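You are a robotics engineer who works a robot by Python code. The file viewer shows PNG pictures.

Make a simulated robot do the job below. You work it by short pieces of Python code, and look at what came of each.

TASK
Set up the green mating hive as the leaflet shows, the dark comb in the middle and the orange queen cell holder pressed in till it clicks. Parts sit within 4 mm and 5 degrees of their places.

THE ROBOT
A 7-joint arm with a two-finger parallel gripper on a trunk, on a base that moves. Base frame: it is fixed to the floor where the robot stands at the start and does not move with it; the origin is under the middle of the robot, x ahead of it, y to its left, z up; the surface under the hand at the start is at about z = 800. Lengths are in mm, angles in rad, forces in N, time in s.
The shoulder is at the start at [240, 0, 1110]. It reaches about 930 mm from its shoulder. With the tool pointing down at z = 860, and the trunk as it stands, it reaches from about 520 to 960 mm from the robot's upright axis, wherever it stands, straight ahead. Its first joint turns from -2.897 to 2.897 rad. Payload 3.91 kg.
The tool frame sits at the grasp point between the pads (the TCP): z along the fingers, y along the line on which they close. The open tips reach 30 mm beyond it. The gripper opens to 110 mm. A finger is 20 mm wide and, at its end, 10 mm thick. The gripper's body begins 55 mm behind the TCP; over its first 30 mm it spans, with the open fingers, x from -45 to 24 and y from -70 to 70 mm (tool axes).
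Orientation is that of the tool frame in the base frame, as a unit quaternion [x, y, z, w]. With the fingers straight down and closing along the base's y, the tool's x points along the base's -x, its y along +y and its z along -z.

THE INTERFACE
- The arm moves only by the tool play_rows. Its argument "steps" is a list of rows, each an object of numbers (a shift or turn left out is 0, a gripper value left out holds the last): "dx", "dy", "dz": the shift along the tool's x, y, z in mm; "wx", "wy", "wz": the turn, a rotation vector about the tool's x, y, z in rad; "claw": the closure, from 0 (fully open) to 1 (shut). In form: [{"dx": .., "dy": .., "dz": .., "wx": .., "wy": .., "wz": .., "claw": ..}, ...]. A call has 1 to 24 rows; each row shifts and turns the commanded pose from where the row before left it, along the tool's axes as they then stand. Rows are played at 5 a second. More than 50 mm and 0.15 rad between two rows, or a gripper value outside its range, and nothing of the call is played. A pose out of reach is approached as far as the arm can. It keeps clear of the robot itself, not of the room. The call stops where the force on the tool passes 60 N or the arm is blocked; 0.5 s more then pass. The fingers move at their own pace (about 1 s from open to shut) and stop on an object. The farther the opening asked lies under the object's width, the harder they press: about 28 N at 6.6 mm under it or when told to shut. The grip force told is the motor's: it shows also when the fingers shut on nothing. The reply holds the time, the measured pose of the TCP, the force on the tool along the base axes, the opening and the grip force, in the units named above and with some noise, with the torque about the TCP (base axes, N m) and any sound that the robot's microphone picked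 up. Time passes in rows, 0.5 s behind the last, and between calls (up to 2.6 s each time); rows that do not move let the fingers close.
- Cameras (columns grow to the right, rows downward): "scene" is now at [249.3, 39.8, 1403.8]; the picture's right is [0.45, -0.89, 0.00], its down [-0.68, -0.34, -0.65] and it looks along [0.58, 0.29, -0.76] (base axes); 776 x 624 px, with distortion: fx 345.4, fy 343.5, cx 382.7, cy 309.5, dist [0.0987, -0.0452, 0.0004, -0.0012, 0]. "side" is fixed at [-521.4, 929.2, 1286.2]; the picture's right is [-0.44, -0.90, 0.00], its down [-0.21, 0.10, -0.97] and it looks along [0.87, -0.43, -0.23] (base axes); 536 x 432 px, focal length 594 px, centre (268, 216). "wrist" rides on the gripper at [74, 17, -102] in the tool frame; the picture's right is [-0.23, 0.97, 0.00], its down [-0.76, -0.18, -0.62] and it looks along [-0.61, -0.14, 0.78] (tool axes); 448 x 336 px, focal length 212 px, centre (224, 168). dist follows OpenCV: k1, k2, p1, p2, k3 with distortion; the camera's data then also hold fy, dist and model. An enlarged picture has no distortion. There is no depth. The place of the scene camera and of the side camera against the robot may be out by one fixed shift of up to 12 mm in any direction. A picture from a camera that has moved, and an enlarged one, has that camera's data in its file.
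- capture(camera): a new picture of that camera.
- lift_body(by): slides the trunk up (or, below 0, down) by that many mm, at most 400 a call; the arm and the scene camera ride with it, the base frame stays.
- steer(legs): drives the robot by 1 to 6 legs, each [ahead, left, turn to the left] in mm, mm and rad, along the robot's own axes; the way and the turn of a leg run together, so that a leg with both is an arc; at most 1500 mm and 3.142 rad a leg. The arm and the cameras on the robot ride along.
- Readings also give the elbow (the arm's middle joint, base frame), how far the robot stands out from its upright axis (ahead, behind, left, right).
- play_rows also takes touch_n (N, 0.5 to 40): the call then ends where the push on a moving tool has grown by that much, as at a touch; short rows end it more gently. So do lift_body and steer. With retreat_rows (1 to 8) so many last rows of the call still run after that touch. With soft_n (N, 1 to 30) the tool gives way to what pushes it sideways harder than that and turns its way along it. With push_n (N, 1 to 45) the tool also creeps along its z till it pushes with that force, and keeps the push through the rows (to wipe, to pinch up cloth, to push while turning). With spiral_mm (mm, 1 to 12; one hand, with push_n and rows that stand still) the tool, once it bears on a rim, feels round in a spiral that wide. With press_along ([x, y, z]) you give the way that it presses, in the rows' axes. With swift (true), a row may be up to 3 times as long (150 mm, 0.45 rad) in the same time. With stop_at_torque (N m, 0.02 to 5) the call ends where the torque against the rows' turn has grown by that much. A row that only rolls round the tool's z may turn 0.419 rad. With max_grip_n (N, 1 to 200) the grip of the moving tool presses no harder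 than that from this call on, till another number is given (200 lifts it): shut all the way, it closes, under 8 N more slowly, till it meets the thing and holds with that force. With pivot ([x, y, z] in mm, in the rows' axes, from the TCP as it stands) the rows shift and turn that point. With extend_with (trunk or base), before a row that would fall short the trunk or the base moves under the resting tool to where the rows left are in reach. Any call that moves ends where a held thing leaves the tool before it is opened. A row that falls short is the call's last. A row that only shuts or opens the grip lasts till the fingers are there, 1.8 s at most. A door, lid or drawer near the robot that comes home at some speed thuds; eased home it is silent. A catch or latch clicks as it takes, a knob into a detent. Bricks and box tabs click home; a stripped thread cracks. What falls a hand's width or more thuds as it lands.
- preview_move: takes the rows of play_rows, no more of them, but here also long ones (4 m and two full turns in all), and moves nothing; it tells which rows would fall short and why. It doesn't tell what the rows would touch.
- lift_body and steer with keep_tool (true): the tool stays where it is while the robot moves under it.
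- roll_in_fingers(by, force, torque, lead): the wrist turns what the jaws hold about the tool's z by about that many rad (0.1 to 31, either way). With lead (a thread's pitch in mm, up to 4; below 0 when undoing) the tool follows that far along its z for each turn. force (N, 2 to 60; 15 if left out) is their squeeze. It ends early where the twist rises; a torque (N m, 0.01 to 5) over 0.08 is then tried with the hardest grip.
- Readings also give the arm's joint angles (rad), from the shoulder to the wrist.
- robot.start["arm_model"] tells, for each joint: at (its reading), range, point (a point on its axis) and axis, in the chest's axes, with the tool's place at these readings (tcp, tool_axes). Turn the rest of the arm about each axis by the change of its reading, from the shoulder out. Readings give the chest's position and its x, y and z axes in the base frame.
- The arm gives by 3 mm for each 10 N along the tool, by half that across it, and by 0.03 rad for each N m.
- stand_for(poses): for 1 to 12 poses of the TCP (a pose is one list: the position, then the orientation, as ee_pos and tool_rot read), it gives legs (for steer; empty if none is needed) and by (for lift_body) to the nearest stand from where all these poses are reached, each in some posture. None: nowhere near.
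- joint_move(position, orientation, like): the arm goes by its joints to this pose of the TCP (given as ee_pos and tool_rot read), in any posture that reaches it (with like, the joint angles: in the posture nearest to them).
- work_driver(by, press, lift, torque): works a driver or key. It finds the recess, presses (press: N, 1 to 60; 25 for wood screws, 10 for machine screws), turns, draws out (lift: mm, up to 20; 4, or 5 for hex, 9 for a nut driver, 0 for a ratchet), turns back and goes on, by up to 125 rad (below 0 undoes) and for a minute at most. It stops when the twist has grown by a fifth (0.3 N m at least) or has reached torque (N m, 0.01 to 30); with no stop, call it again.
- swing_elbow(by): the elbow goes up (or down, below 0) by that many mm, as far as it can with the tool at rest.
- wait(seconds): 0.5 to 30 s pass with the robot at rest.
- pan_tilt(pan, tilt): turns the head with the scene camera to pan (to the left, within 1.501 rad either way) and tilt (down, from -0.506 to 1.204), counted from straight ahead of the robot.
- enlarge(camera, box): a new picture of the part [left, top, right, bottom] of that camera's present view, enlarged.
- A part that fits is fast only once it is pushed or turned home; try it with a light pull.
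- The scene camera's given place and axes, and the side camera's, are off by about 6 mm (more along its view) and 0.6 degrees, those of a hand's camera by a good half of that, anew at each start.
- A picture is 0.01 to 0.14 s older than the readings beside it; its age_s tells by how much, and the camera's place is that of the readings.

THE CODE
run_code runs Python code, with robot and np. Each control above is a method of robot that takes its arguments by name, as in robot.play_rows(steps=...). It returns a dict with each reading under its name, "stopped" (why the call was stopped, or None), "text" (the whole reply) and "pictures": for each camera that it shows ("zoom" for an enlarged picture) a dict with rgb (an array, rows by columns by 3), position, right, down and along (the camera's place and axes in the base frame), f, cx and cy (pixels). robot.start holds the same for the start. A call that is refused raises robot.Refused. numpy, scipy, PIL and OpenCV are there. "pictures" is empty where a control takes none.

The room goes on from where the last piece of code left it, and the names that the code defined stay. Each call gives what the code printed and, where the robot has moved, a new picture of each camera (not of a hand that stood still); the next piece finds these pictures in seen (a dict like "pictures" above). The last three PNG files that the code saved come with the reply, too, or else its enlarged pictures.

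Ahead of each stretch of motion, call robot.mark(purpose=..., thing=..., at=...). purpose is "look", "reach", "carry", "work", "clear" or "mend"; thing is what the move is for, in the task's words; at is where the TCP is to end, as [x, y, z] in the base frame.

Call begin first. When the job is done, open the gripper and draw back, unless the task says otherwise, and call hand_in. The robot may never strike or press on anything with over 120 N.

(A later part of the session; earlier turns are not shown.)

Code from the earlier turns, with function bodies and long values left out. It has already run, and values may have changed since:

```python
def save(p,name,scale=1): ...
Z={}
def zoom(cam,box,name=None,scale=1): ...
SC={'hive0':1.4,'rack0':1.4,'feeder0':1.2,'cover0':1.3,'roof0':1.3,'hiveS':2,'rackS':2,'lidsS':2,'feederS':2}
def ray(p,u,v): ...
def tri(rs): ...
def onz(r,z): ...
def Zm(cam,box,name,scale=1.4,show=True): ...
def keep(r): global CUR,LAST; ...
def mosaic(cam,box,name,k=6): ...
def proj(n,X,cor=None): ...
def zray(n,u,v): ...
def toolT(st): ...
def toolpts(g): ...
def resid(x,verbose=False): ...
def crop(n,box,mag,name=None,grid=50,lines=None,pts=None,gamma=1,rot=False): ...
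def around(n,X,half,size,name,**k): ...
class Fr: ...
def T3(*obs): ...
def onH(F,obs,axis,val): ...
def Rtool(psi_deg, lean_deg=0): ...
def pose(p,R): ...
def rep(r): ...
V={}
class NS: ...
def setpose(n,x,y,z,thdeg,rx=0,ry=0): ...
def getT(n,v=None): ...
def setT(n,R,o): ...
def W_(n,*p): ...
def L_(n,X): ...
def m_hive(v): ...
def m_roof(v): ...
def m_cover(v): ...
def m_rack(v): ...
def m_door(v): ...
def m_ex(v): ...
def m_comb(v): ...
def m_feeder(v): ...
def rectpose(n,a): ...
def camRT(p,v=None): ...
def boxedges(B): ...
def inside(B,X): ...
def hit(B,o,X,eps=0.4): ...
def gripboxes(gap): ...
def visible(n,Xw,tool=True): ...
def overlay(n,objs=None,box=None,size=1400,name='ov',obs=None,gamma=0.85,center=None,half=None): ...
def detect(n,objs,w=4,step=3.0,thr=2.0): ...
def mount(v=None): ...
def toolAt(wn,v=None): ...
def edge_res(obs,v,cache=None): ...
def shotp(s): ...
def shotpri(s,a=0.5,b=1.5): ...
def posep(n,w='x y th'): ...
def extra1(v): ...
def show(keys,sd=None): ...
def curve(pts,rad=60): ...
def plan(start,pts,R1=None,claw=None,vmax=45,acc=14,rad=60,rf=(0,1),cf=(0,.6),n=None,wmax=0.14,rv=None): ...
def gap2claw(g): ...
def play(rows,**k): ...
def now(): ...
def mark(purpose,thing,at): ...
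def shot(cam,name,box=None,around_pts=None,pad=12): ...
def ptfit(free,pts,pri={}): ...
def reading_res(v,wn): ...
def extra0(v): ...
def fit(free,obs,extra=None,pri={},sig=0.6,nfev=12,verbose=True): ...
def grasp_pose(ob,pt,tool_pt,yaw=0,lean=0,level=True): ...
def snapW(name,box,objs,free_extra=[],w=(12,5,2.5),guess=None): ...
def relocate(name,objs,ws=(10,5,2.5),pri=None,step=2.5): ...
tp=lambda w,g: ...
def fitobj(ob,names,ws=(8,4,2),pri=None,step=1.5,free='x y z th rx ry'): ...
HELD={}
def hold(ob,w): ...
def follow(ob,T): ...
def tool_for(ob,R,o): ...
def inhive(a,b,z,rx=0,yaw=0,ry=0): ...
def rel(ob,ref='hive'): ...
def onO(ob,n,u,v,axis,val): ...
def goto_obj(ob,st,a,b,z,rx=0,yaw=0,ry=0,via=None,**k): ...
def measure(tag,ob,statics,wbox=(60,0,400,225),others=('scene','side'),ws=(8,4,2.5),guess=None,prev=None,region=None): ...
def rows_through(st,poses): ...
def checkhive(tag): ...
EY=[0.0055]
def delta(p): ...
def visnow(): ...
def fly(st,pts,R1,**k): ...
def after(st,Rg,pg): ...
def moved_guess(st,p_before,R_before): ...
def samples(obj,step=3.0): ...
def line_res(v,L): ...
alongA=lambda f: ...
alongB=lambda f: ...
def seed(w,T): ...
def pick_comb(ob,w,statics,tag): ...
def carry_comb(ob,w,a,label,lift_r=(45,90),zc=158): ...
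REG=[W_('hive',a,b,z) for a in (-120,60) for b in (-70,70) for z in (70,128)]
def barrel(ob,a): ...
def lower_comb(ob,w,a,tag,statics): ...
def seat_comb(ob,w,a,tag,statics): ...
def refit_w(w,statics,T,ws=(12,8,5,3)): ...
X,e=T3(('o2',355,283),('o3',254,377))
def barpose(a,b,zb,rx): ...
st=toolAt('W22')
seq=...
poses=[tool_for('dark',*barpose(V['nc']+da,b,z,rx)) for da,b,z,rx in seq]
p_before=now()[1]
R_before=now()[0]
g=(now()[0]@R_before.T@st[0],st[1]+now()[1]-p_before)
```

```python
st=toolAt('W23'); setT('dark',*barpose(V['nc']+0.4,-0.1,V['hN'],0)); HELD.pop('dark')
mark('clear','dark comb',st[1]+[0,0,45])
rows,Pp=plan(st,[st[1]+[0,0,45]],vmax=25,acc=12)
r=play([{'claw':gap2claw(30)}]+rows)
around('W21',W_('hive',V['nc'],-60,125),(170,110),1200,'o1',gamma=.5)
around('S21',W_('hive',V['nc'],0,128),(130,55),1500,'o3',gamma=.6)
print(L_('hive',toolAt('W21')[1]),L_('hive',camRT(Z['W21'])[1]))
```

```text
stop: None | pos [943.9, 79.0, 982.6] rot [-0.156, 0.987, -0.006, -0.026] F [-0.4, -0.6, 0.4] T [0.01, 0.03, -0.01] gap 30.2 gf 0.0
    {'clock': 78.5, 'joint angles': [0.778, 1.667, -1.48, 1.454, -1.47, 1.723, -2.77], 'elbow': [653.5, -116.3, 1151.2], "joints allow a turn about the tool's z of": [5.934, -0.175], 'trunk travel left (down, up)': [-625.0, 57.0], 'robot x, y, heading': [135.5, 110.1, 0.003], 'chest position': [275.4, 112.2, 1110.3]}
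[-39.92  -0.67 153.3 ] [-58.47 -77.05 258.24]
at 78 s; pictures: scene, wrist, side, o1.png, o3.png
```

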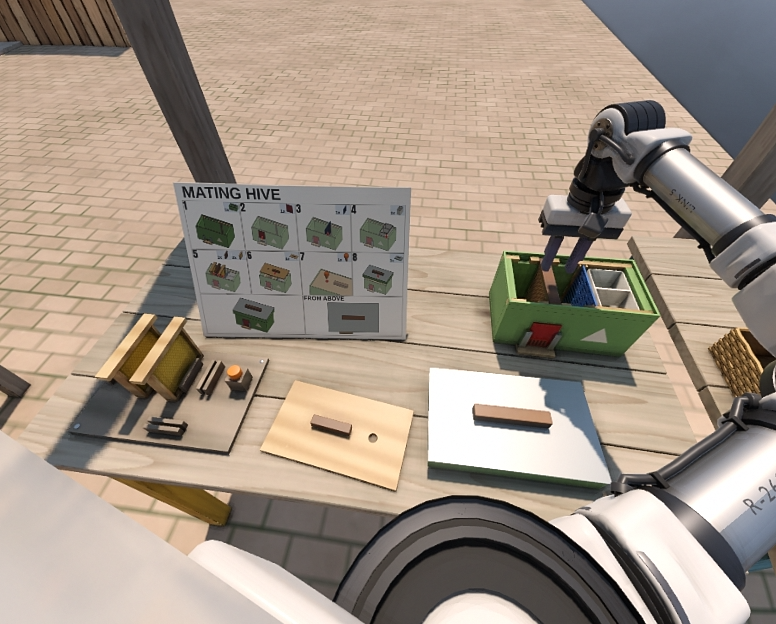

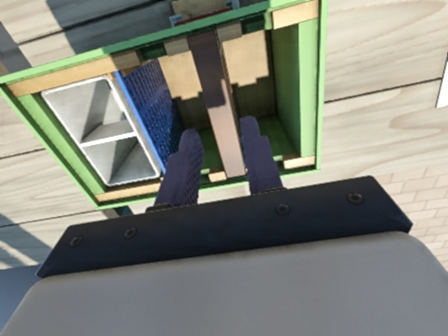

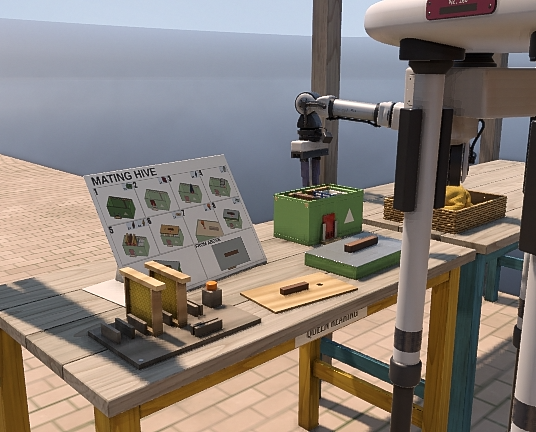

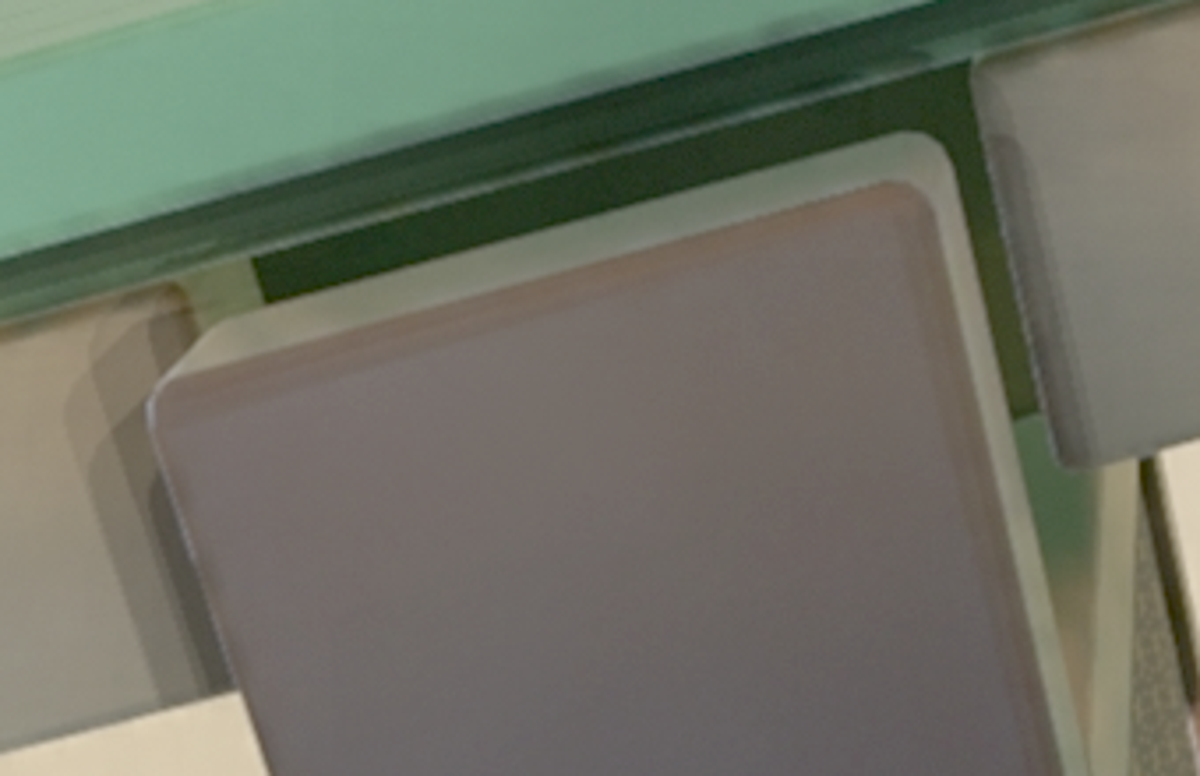

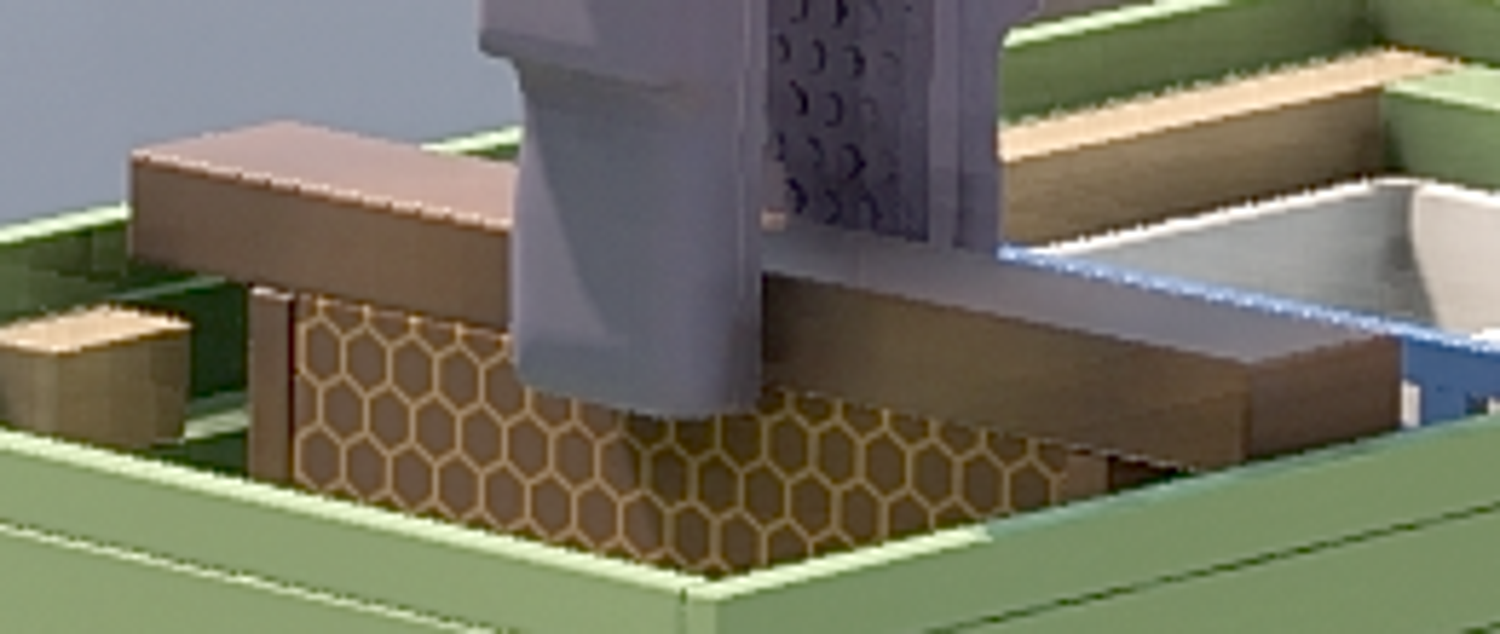

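```python
shot('wrist','W24',[20,0,380,200]); refit_w('W24',['hive'],visnow())
for w_ in (5,3):
    o=sum([detect(n,['dark'],w=w_,step=1) for n in ('W24','W23')],[]); fr=posep('dark')+['mB','mW']
    sd=fit(fr,o,pri={k:(V[k],1 if k!='dark_th' else 8) for k in fr})
show(fr,sd); rel('dark')
overlay('W24',center=W_('hive',V['nc'],-20,120),half=(420,520),name='o1',size=900,gamma=.6)
def reach_comb(ob,label,tag,statics):
    st=visnow()
    Rg,pg=grasp_pose(ob,(0,0,V['mT']),(0,0,18))
    pre=pg+[0,0,40]-getT('rack')[0][:,1]*2
    mid=W_('rack',590,190,225)
    rows,Pp=fly(st,[st[1]+[-35,0,35],mid,pre+[0,0,45],pre],Rg,rad=[(45,80),(150,150),(120,44)],rf=(0.1,.85),vmax=49,acc=14,claw=gap2claw(36),cf=(.3,.6))
    print(len(rows)); pv=robot.preview_move(steps=rows)['text']; print(pv); assert 'every row' in pv
    mark('reach',label,pg)
    r=play(rows); after(st,Rg,pre)
    w=measure(tag,None,statics,wbox=(0,0,400,215),ws=(16,8,3),guess=visnow())
    print('tool-pre',(toolAt(w)[1]-pre)@getT('rack')[0])
    overlay(w,name='o2',size=1200); return w
w=reach_comb('l1','first light comb','25',['rack','l1','l2'])
```

```text
it 1 n 1101 med|e| 0.73 <1px 0.62
W24_p0=4.14±0.05  W24_p1=-3.33±0.06  W24_p2=-0.60±0.03  W24_p3=-3.49±0.31  W24_p4=-1.14±0.23  W24_p5=-0.02±0.15
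vision-reading [-2.53  2.53 -0.25] [ 1.22 -5.32 -1.1 ]
it 2 n 797 med|e| 0.94 <1px 0.52
it 0 n 772 med|e| 0.85 <1px 0.57
dark_x=940.70±0.03  dark_y=80.95±0.02  dark_th=309.15±0.54  mB=63.30±0.03  mW=9.62±0.02
dark in hive [-39.06  -0.02  19.17] yaw,rx,ry deg [0.03 0.   0.  ]
20
every row is in reach
stop: None | pos [500.7, 689.4, 970.2] rot [-0.149, 0.989, 0.001, 0.001] F [0.5, -0.6, 0.0] T [0.01, -0.01, -0.07] gap 36.2 gf 0.1
    {'clock': 82.9, 'joint angles': [-0.651, 1.803, -1.674, 1.412, -1.328, 1.506, -1.398], 'elbow': [633.4, 350.9, 1186.8], "joints allow a turn about the tool's z of": [4.538, -1.571], 'trunk travel left (down, up)': [-625.0, 57.0], 'robot x, y, heading': [135.4, 110.1, 0.003], 'chest position': [274.7, 112.0, 1109.1]}
arrived - target [0.88 1.37 0.81] rot [ 2.28 -1.67 -5.05] implied yaw err mrad -2.0
it 1 n 647 med|e| 0.63 <1px 0.64
W25_p0=-1.69±0.05  W25_p1=-0.40±0.06  W25_p2=0.83±0.04  W25_p3=0.45±0.27  W25_p4=0.48±0.22  W25_p5=-0.41±0.21
vision-reading [ 1.63 -3.44  0.01] [ 2.14  0.11 -0.95]
tool-pre [0.39 1.28 0.51]
at 83 s; pictures: scene, wrist, side, o1.png, o2.png
```

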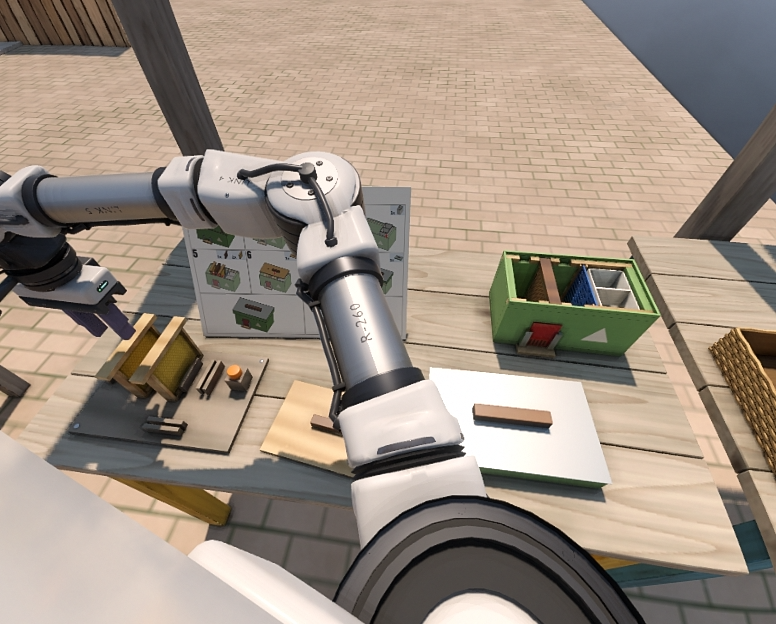

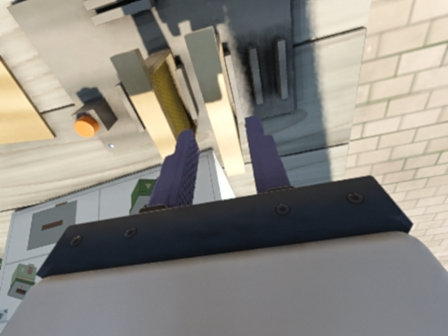

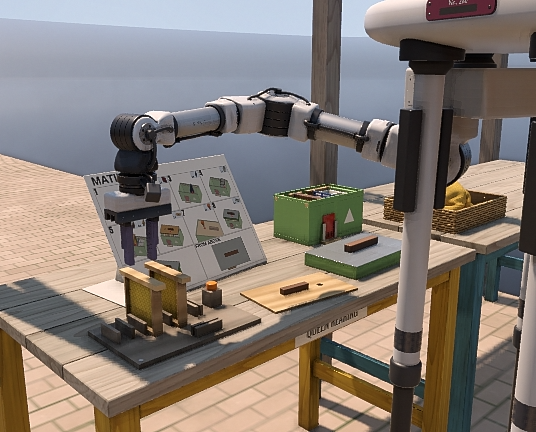

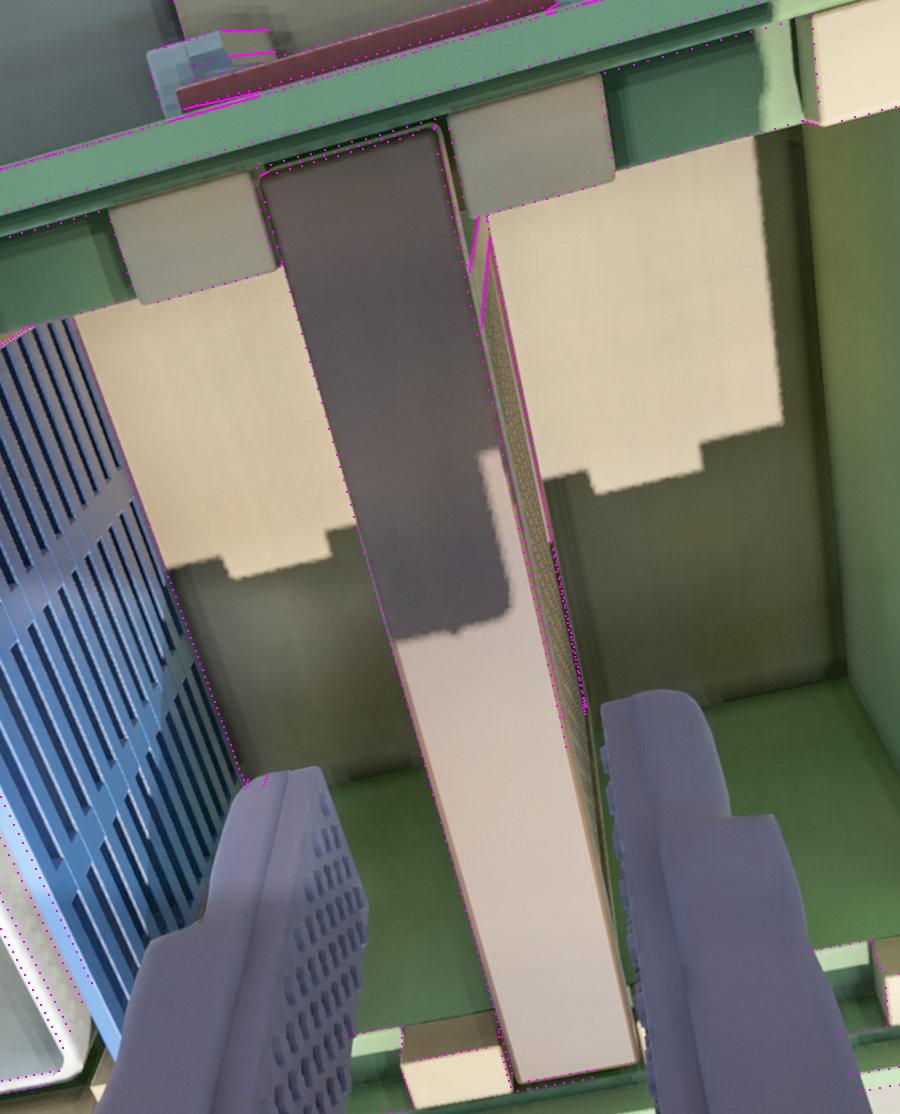

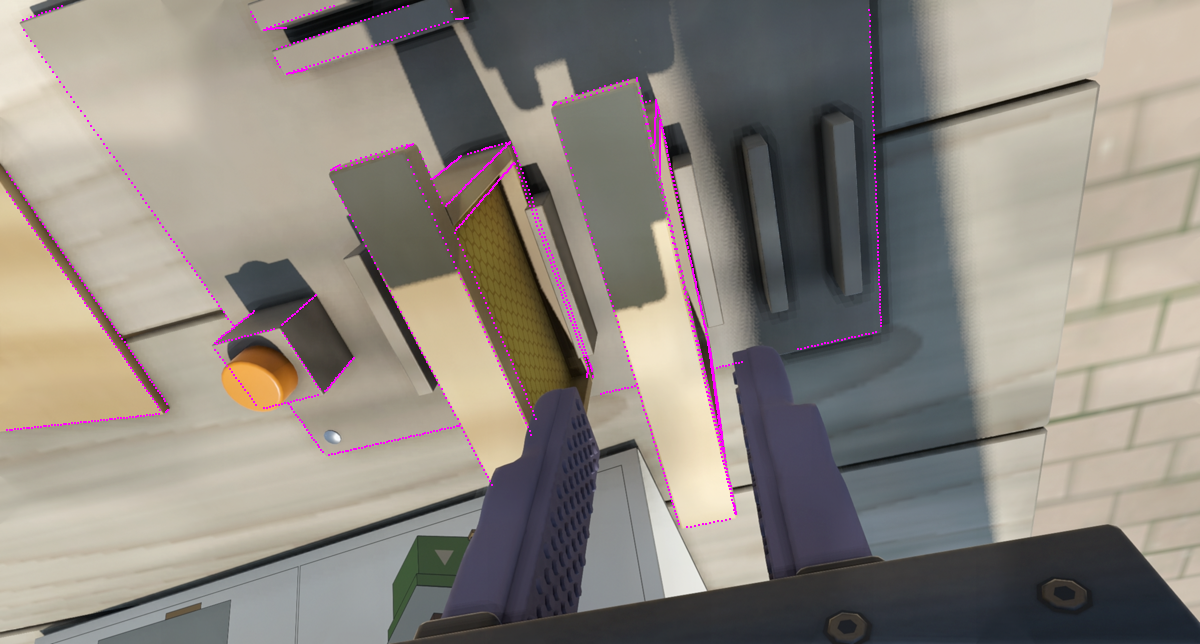

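```python
V['mW']=9.75
w=pick_comb('l1','W25',['rack','l2'],'26')
```

```text
stop: None | pos [500.5, 689.2, 929.5] rot [-0.152, 0.988, -0.001, 0.002] F [-0.9, -0.8, -0.6] T [0.0, 0.04, -0.01] gap 19.1 gf 23.2
    {'clock': 85.0, 'joint angles': [-0.658, 1.751, -1.717, 1.421, -1.372, 1.459, -1.396], 'elbow': [635.4, 357.9, 1169.6], "joints allow a turn about the tool's z of": [4.538, -1.571], 'trunk travel left (down, up)': [-625.0, 57.0], 'robot x, y, heading': [135.5, 110.1, 0.003], 'chest position': [274.8, 112.0, 1109.1]}
it 1 n 394 med|e| 0.7 <1px 0.67
W26_p0=-1.93±0.06  W26_p1=1.34±0.05  W26_p2=0.52±0.05  W26_p3=-1.42±0.26  W26_p4=-1.33±0.27  W26_p5=-2.21±0.26
vision-reading [ 1.41 -2.25  0.45] [-0.82 -0.44 -0.18]
tool-plan [-0.69 -0.83  0.25]
it 1 n 538 med|e| 0.37 <1px 0.85
l1_x=503.47±0.03  l1_y=686.20±0.03  l1_z=811.25±0.04  l1_th=306.83±0.60  l1_rx=0.95±0.35  l1_ry=-10.81±0.51
(array([[-0.  , -1.  , -0.  ],
       [-1.  ,  0.  ,  0.01],
       [-0.01,  0.  , -1.  ]]), array([ -0.81,  -0.77, 118.7 ]))
at 85 s; pictures: scene, wrist, side, o1.png, o2.png
```

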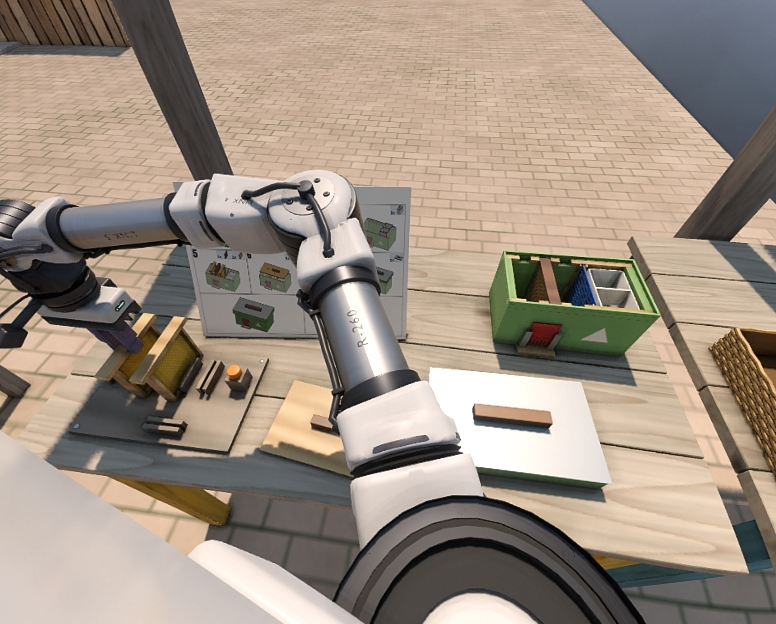

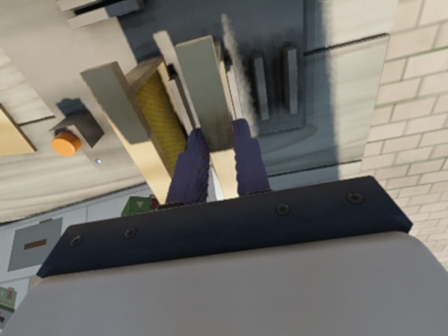

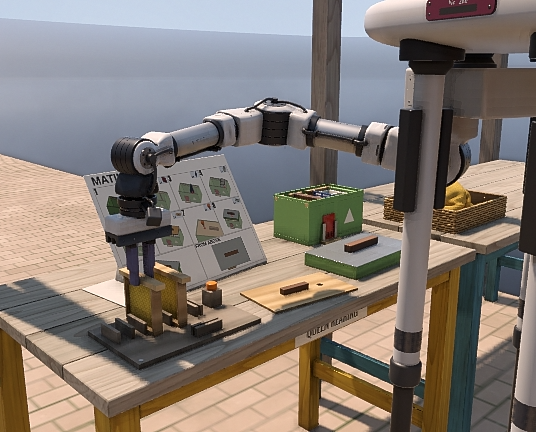

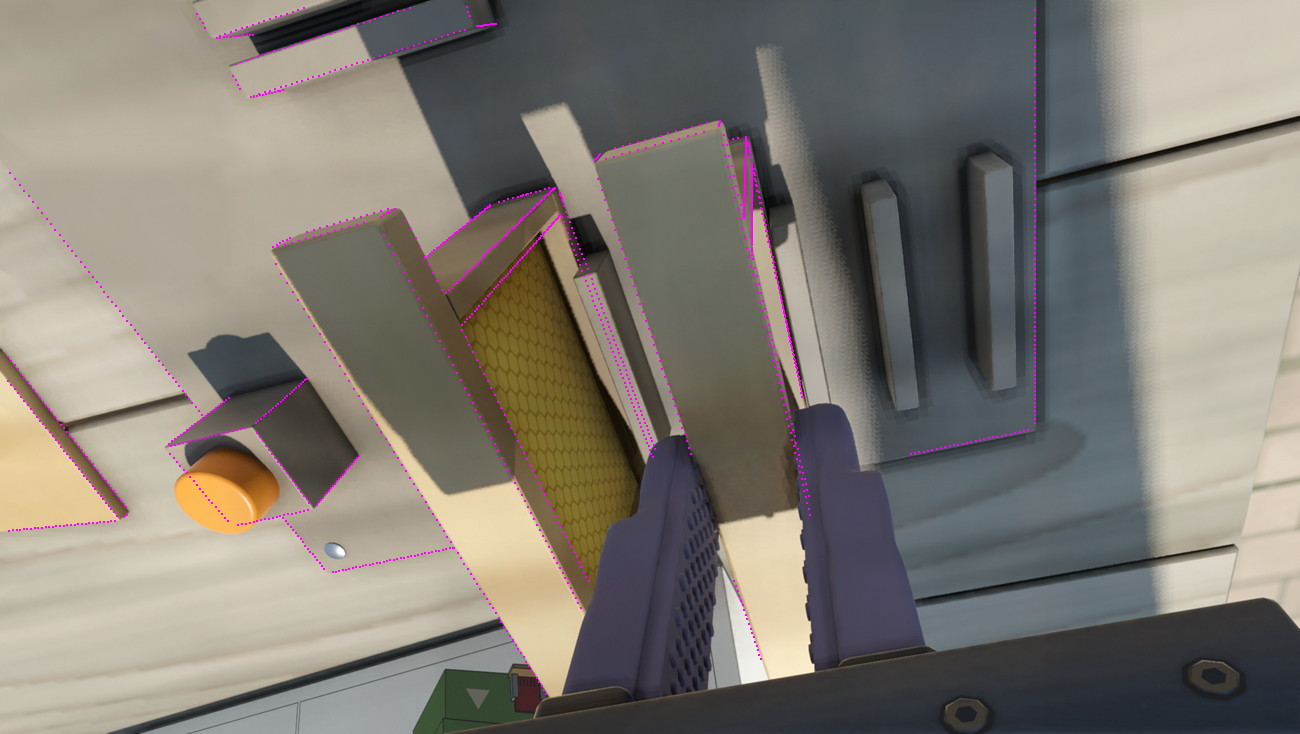

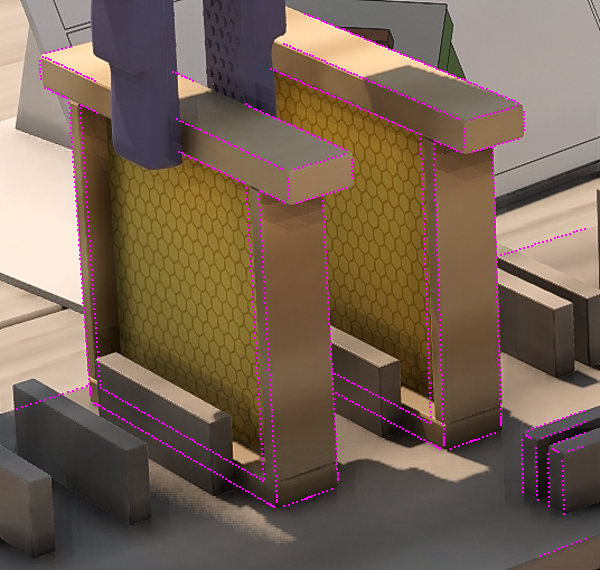

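```python
EY[0]=-0.002
A1=V['nc']-V['npi']
st,rows,Rg,pg=carry_comb('l1','W26',A1,'first light comb')
pv=robot.preview_move(steps=rows)['text']; print(pv); assert 'every row' in pv
mark('carry','first light comb',pg-[0,0,115])
r=play(rows); after(st,Rg,pg)
w=measure('27','l1',['hive','ex','dark'],wbox=(20,0,420,215),ws=(14,9,5,3),guess=visnow(),region=REG)
print(HELD['l1'][1]); print(hold('l1',w)); print('tool-plan',(toolAt(w)[1]-pg)@getT('hive')[0])
overlay(w,name='o1',size=1300); overlay('C27',name='o2',size=900)
```

```text
22
[[  83.5   117.97  137.   -749.71 -234.04  137.  ]
 [  83.5   117.97  158.47 -749.71 -234.04  158.47]
 [  83.5   117.97  193.36 -749.71 -234.04  193.36]
 [  84.52  118.08  240.74 -748.69 -233.94  240.74]
 [ 118.44  121.67  270.36 -714.76 -230.39  270.36]
 [ 165.08  126.61  276.6  -668.11 -225.52  276.6 ]
 [ 495.04  164.08  276.7  -338.1  -188.5   276.7 ]
 [ 540.83  176.43  276.7  -292.29 -176.22  276.7 ]
 [ 584.73  194.34  276.7  -248.37 -158.36  276.7 ]
 [ 625.67  218.25  276.7  -207.4  -134.51  276.7 ]
 [ 662.42  248.18  276.7  -170.61 -104.63  276.7 ]
 [ 694.95  282.71  276.7  -138.03  -70.14  276.7 ]
 [ 726.6   317.41  276.14 -106.34  -35.49  276.14]
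 [ 748.85  341.8   270.77  -84.05  -11.13  270.77]
 [ 759.52  353.49  259.24  -73.37    0.55  259.24]
 [ 760.31  354.37  252.7   -72.57    1.42  252.7 ]]
every row is in reach
stop: None | pos [933.9, 116.3, 1052.2] rot [-0.154, 0.988, 0.002, -0.001] F [0.3, -0.3, 0.0] T [-0.01, 0.0, 0.01] gap 19.1 gf 22.6
    {'clock': 89.9, 'joint angles': [0.749, 1.763, -1.396, 1.482, -1.386, 1.756, -2.684], 'elbow': [657.3, -106.3, 1184.4], "joints allow a turn about the tool's z of": [5.76, -0.175], 'trunk travel left (down, up)': [-625.0, 57.0], 'robot x, y, heading': [135.5, 110.1, 0.003], 'chest position': [274.1, 111.9, 1108.7]}
arrived - target [ 4.31  1.78 -1.21] rot [-4.18  3.1   2.4 ] implied yaw err mrad 6.4
it 1 n 1555 med|e| 0.46 <1px 0.78
W27_p0=2.91±0.09  W27_p1=-2.76±0.07  W27_p2=-1.17±0.06  W27_p3=-0.83±0.20  W27_p4=-0.73±0.31  W27_p5=1.31±0.25
vision-reading [-2.32  2.18 -1.21] [ 2.15 -3.58 -1.13]
it 0 n 1577 med|e| 0.18 <1px 0.9
it 1 n 1396 med|e| 0.48 <1px 0.82
l1_x=932.38±0.04  l1_y=119.30±0.02  l1_z=932.93±0.04  l1_th=307.62±0.39  l1_rx=-3.14±0.41  l1_ry=2.73±0.31
l1 in hive [-78.13   3.7  131.92] yaw,rx,ry deg [-0.06 -0.18  0.16]
[ -0.81  -0.77 118.7 ]
(array([[ 0.  , -1.  , -0.01],
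       [-1.  , -0.  ,  0.  ],
       [-0.  ,  0.01, -1.  ]]), array([ -0.69,  -0.08, 118.06]))
tool-plan [-0.49  3.84 -2.72]
at 90 s; pictures: scene, wrist, side, o1.png, o2.png
```

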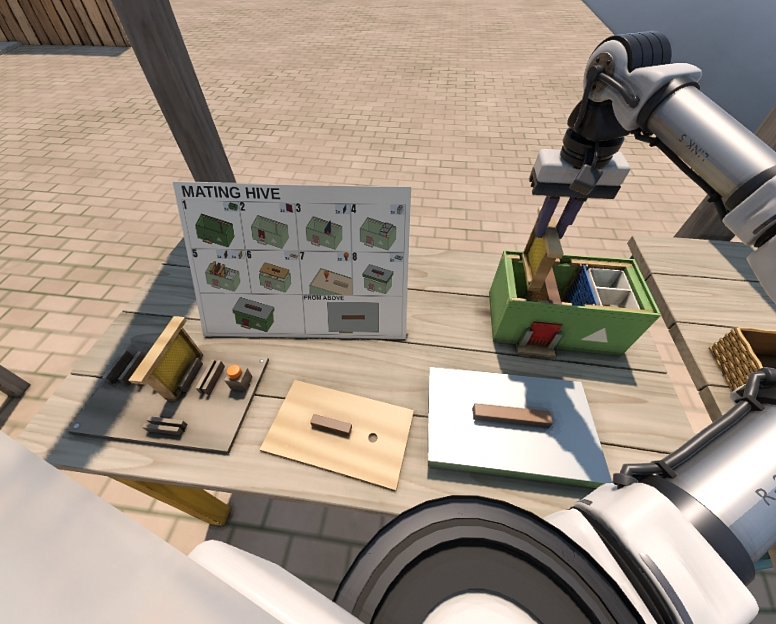

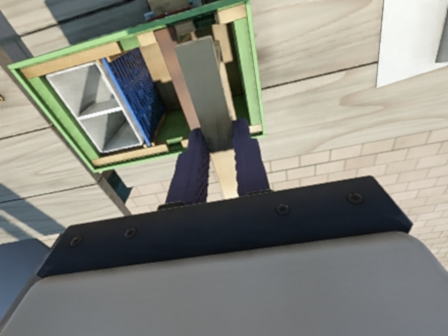

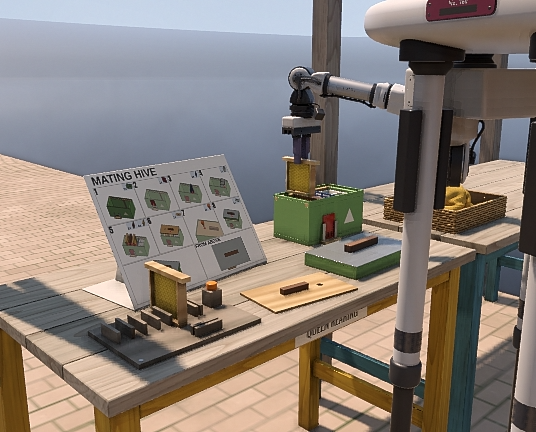

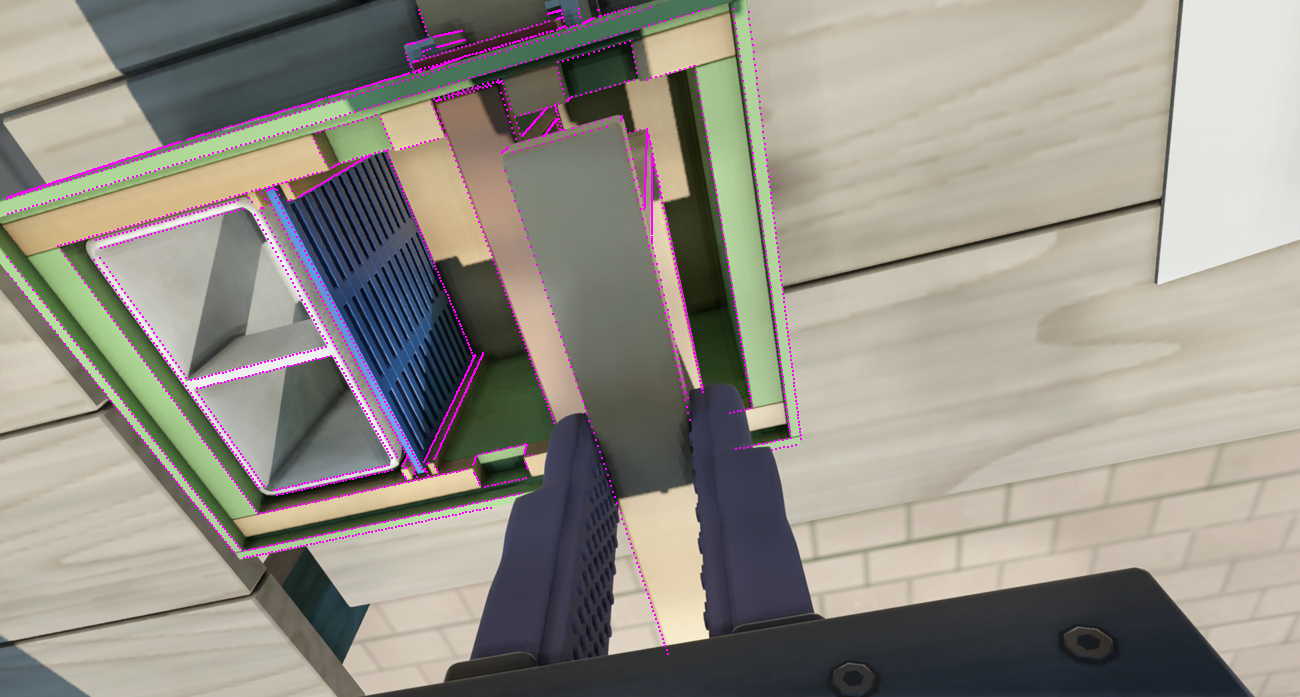

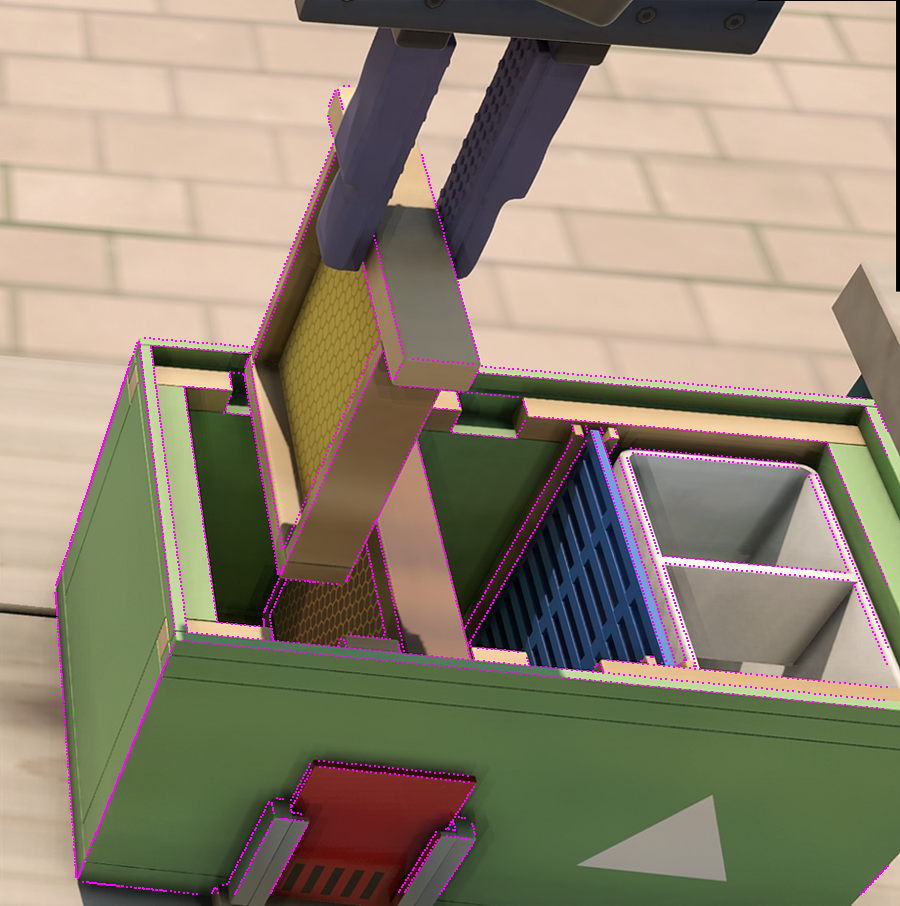

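```python
def lower_comb(ob,w,a,tag,statics,zb=123.6):
    st=toolAt(w)
    Rg,pg=tool_for(ob,*inhive(a,0,zb-V['mU']))
    rows,Pp=plan(st,[pg+[0,0,85],pg+[0,0,7]],Rg,vmax=22,acc=8,rad=14,rf=(0,.5))
    rows+=rows_through((Rg,pg+[0,0,7]),[(Rg,pg+[0,0,d]) for d in (4.2,1.9,0)])
    r=play(rows)
    w=measure(tag,ob,statics,wbox=(20,0,420,215),ws=(10,7,5,3),guess=(Rg,pg),region=REG)
    print(HELD[ob][1],hold(ob,w)[1]); barrel(ob,a); print('tool-plan',(toolAt(w)[1]-pg)@getT('hive')[0])
    overlay(w,name='o1',size=1200)
    around(w,W_('hive',a,-60,123),(170,110),1200,'o2',gamma=.6); return w
w=lower_comb('l1','W27',A1,'28',['hive','ex','dark'])
```

```text
stop: None | pos [930.4, 115.5, 951.7] rot [-0.154, 0.988, 0.002, -0.001] F [-0.4, -0.4, 0.0] T [0.01, 0.01, -0.02] gap 19.1 gf 22.8
    {'clock': 92.2, 'joint angles': [0.787, 1.635, -1.513, 1.581, -1.499, 1.625, -2.653], 'elbow': [652.7, -120.3, 1130.8], "joints allow a turn about the tool's z of": [5.76, -0.349], 'trunk travel left (down, up)': [-625.0, 57.0], 'robot x, y, heading': [135.5, 110.1, 0.003], 'chest position': [274.1, 111.9, 1108.7]}
it 1 n 823 med|e| 1.05 <1px 0.48
W28_p0=1.91±0.04  W28_p1=-3.40±0.04  W28_p2=-1.62±0.03  W28_p3=-13.49±0.16  W28_p4=5.05±0.20  W28_p5=-0.15±0.17
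vision-reading [-3.89  1.36  0.18] [  5.56 -12.4    0.95]
it 0 n 1500 med|e| 0.18 <1px 0.91
it 1 n 679 med|e| 0.43 <1px 0.81
l1_x=927.51±0.11  l1_y=117.98±0.05  l1_z=833.60±0.06  l1_th=308.84±0.54  l1_rx=-2.37±1.09  l1_ry=5.27±0.54
l1 in hive [-78.35  -1.35  32.6 ] yaw,rx,ry deg [ 0.01 -0.14  0.3 ]
[ -0.69  -0.08 118.06] [  0.15   0.07 118.29]
bar ends (front, back) minus seat [-0.66 -1.13 13.57] [-0.69 -1.13 13.27]
tool-plan [-0.61 -1.25  0.47]
at 92 s; pictures: scene, wrist, side, o1.png, o2.png
```

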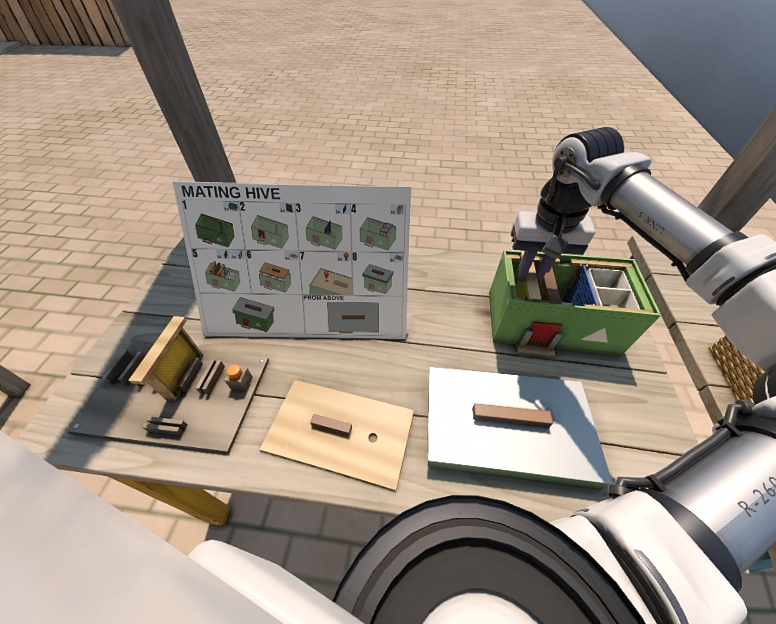

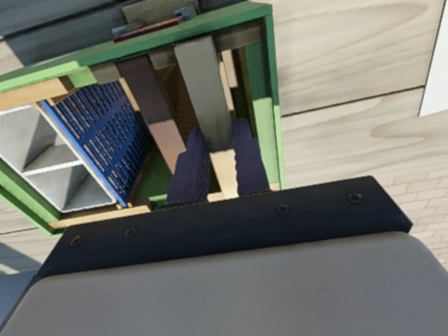

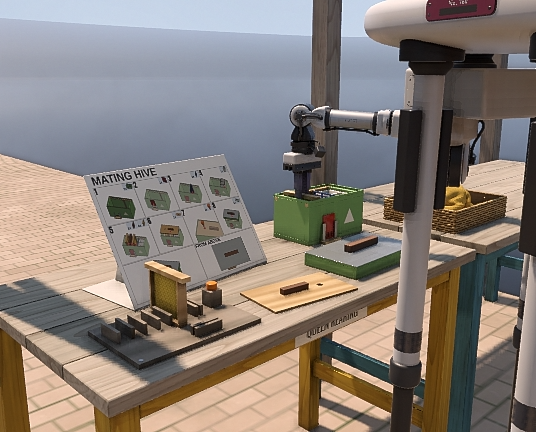

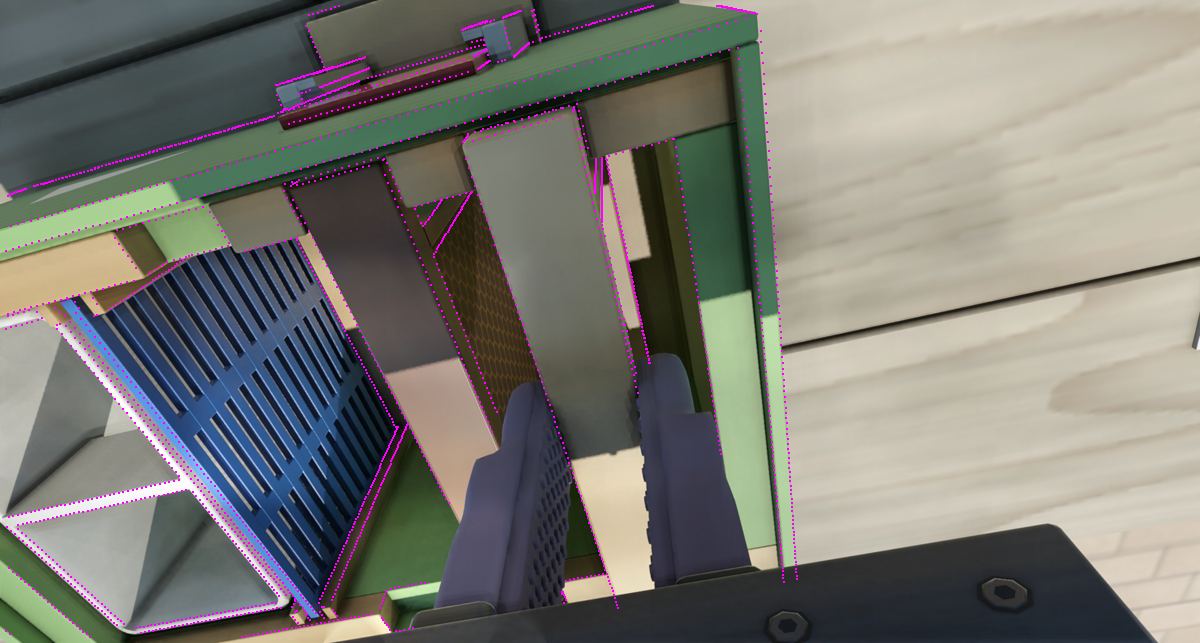

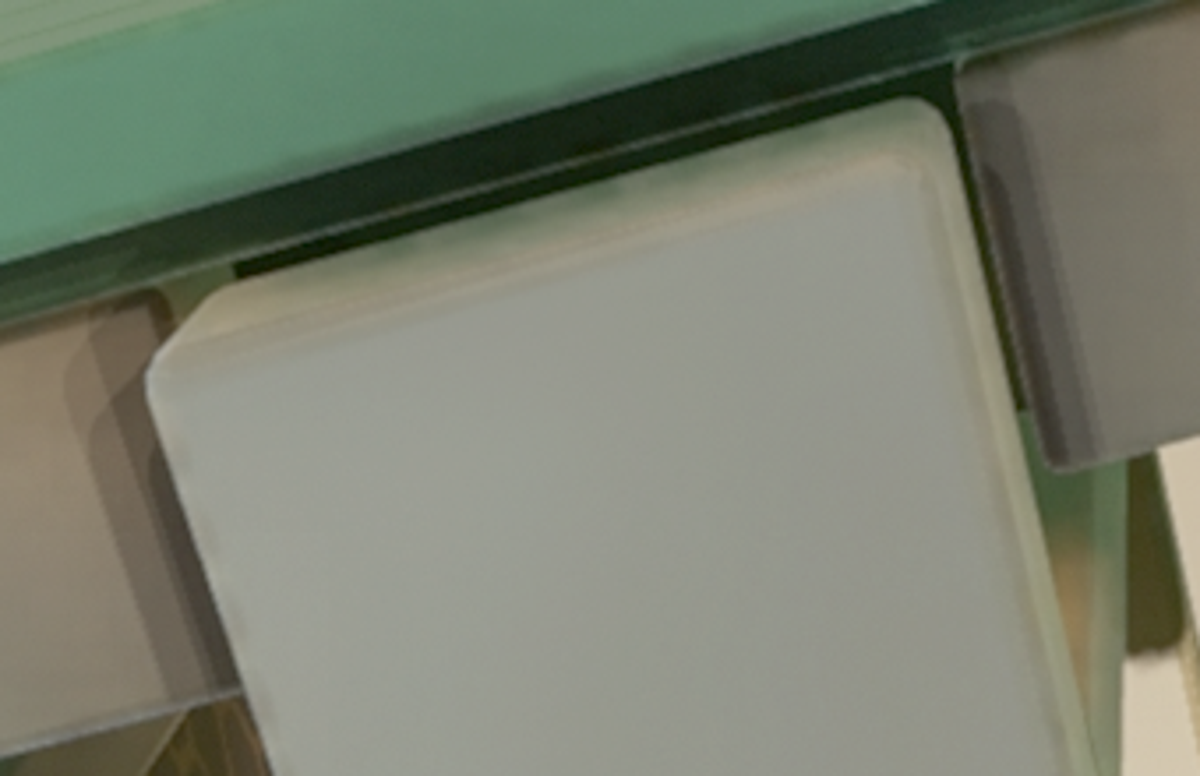

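```python
Z['g28']=Z['o2']; SC['g28']=1
def refit_w(w,statics,T,ws=(12,8,5,3)):
    seed(w,T); pr={k:(V.get(k,0),1.5 if i<3 else 0.4) for i,k in enumerate(shotp(w))}
    for i in range(3,6): V[f'{w}_p{i}']=[-1.5,0.3,0.8][i-3]; pr[f'{w}_p{i}']=(V[f'{w}_p{i}'],0.3)
    return relocate(w,statics,ws=ws,pri=pr,step=2.5)
refit_w('W28',['hive','ex','dark'],(Rg:=tool_for('l1',*inhive(A1,0,123.6-V['mU']))[0],toolAt('W28')[1]))
def gaps(n,wall,bar,blk,side,zb):
    f=lambda P_,z:np.mean([onO('hive',n,*uv,2,z) for uv in P_],0)
    w_,b_,k_,s_=f(wall,V['hL']),f(bar,zb+.3),f(blk,V['hL']-.3),f(side,zb+.3)
    print('wall',w_,'bar',b_,'block',k_,'side',s_); print('front gap',round(b_[1]-w_[1],2),'left gap',round(s_[0]-k_[0],2))
gaps('g28',[(234,263),(955,62)],[(245,280),(880,102)],[(958,80),(1045,450)],[(952,150),(1033,450)],123.8)
fitobj('l1',['W28','C28','S28'],ws=(5,3,2)); barrel('l1',A1); print(hold('l1','W28')[1],L_('hive',toolAt('W28')[1]))
```

```text
it 1 n 404 med|e| 0.66 <1px 0.65
W28_p0=2.38±0.03  W28_p1=-2.68±0.05  W28_p2=-2.58±0.03  W28_p3=-1.46±0.21  W28_p4=0.01±0.20  W28_p5=0.86±0.18
vision-reading [-5.16  1.08  0.43] [ 1.3  -0.65 -2.87]
wall [-78.35 -66.19 120.59] bar [-77.85 -66.14 124.1 ] block [-88.13 -61.37 120.29] side [-87.92 -61.21 124.1 ]
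front gap 0.05 left gap 0.2
it 1 n 642 med|e| 0.45 <1px 0.75
l1_x=927.20±0.11  l1_y=117.86±0.05  l1_z=833.73±0.06  l1_th=309.16±0.61  l1_rx=-2.60±1.08  l1_ry=3.56±0.56
bar ends (front, back) minus seat [-0.77 -1.44 13.72] [-0.84 -1.44 13.39]
[ -2.3  -0.  118.4] [-77.7   -3.94 151.12]
at 92 s; pictures: none, as the robot has not moved
```

```python
def seat2(da,db,h):
    R,p=now(); Rh=getT('hive')[0]
    ds=[(1,0.8),(1,2.2),(1,4.5),(1,8),(1,h-2),(1,h+1.0)]
    r=play(rows_through((R,p),[(R,p+Rh@np.array([da*k,db*k,-d])) for k,d in ds]),touch_n=3.5)
    print('moved',(now()[1]-p)@Rh,'wanted',-h)
def look_bar(tag,a):
    shot('wrist','W'+tag,[130,0,290,90]); seed('W'+tag,visnow())
    shot('side','S'+tag,around_pts=[W_('hive',a,b,z) for b in (-63,63) for z in (100,135)],pad=8)
    around('W'+tag,W_('hive',a,-55,120),(220,140),900,'o1',gamma=.6)
    around('S'+tag,W_('hive',a,0,120),(150,70),1300,'o2',gamma=.7,pts=[W_('hive',a+s*V['mW'],b,V['hN']+9.3) for s in (1,-1) for b in (63.3,30,-30)])
seat2(0.5,0.65,13.4); look_bar('29',A1)
```

```text
stop: stopped in row 6: the force on the tool changed by as much as was asked; the commanded pose now lies on the row's line, as far along as the tool got | pos [931.1, 115.1, 938.1] rot [-0.154, 0.988, 0.002, -0.001] F [-0.1, 1.2, 1.3] T [0.0, -0.06, -0.04] gap 19.1 gf 22.8
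    {'clock': 94.3, 'joint angles': [0.785, 1.62, -1.531, 1.581, -1.517, 1.607, -2.653], 'elbow': [653.9, -116.2, 1127.5], "joints allow a turn about the tool's z of": [5.76, -0.349], 'trunk travel left (down, up)': [-624.0, 59.0], 'robot x, y, heading': [135.5, 110.1, 0.003], 'chest position': [274.0, 111.9, 1108.7], 'stopped in row 6': "the force on the tool changed by as much as was asked; the commanded pose now lies on the row's line, as far along as the tool got"}
moved [  0.59   0.55 -13.6 ] wanted -13.4
at 94 s; pictures: scene, wrist, side, o1.png, o2.png
```

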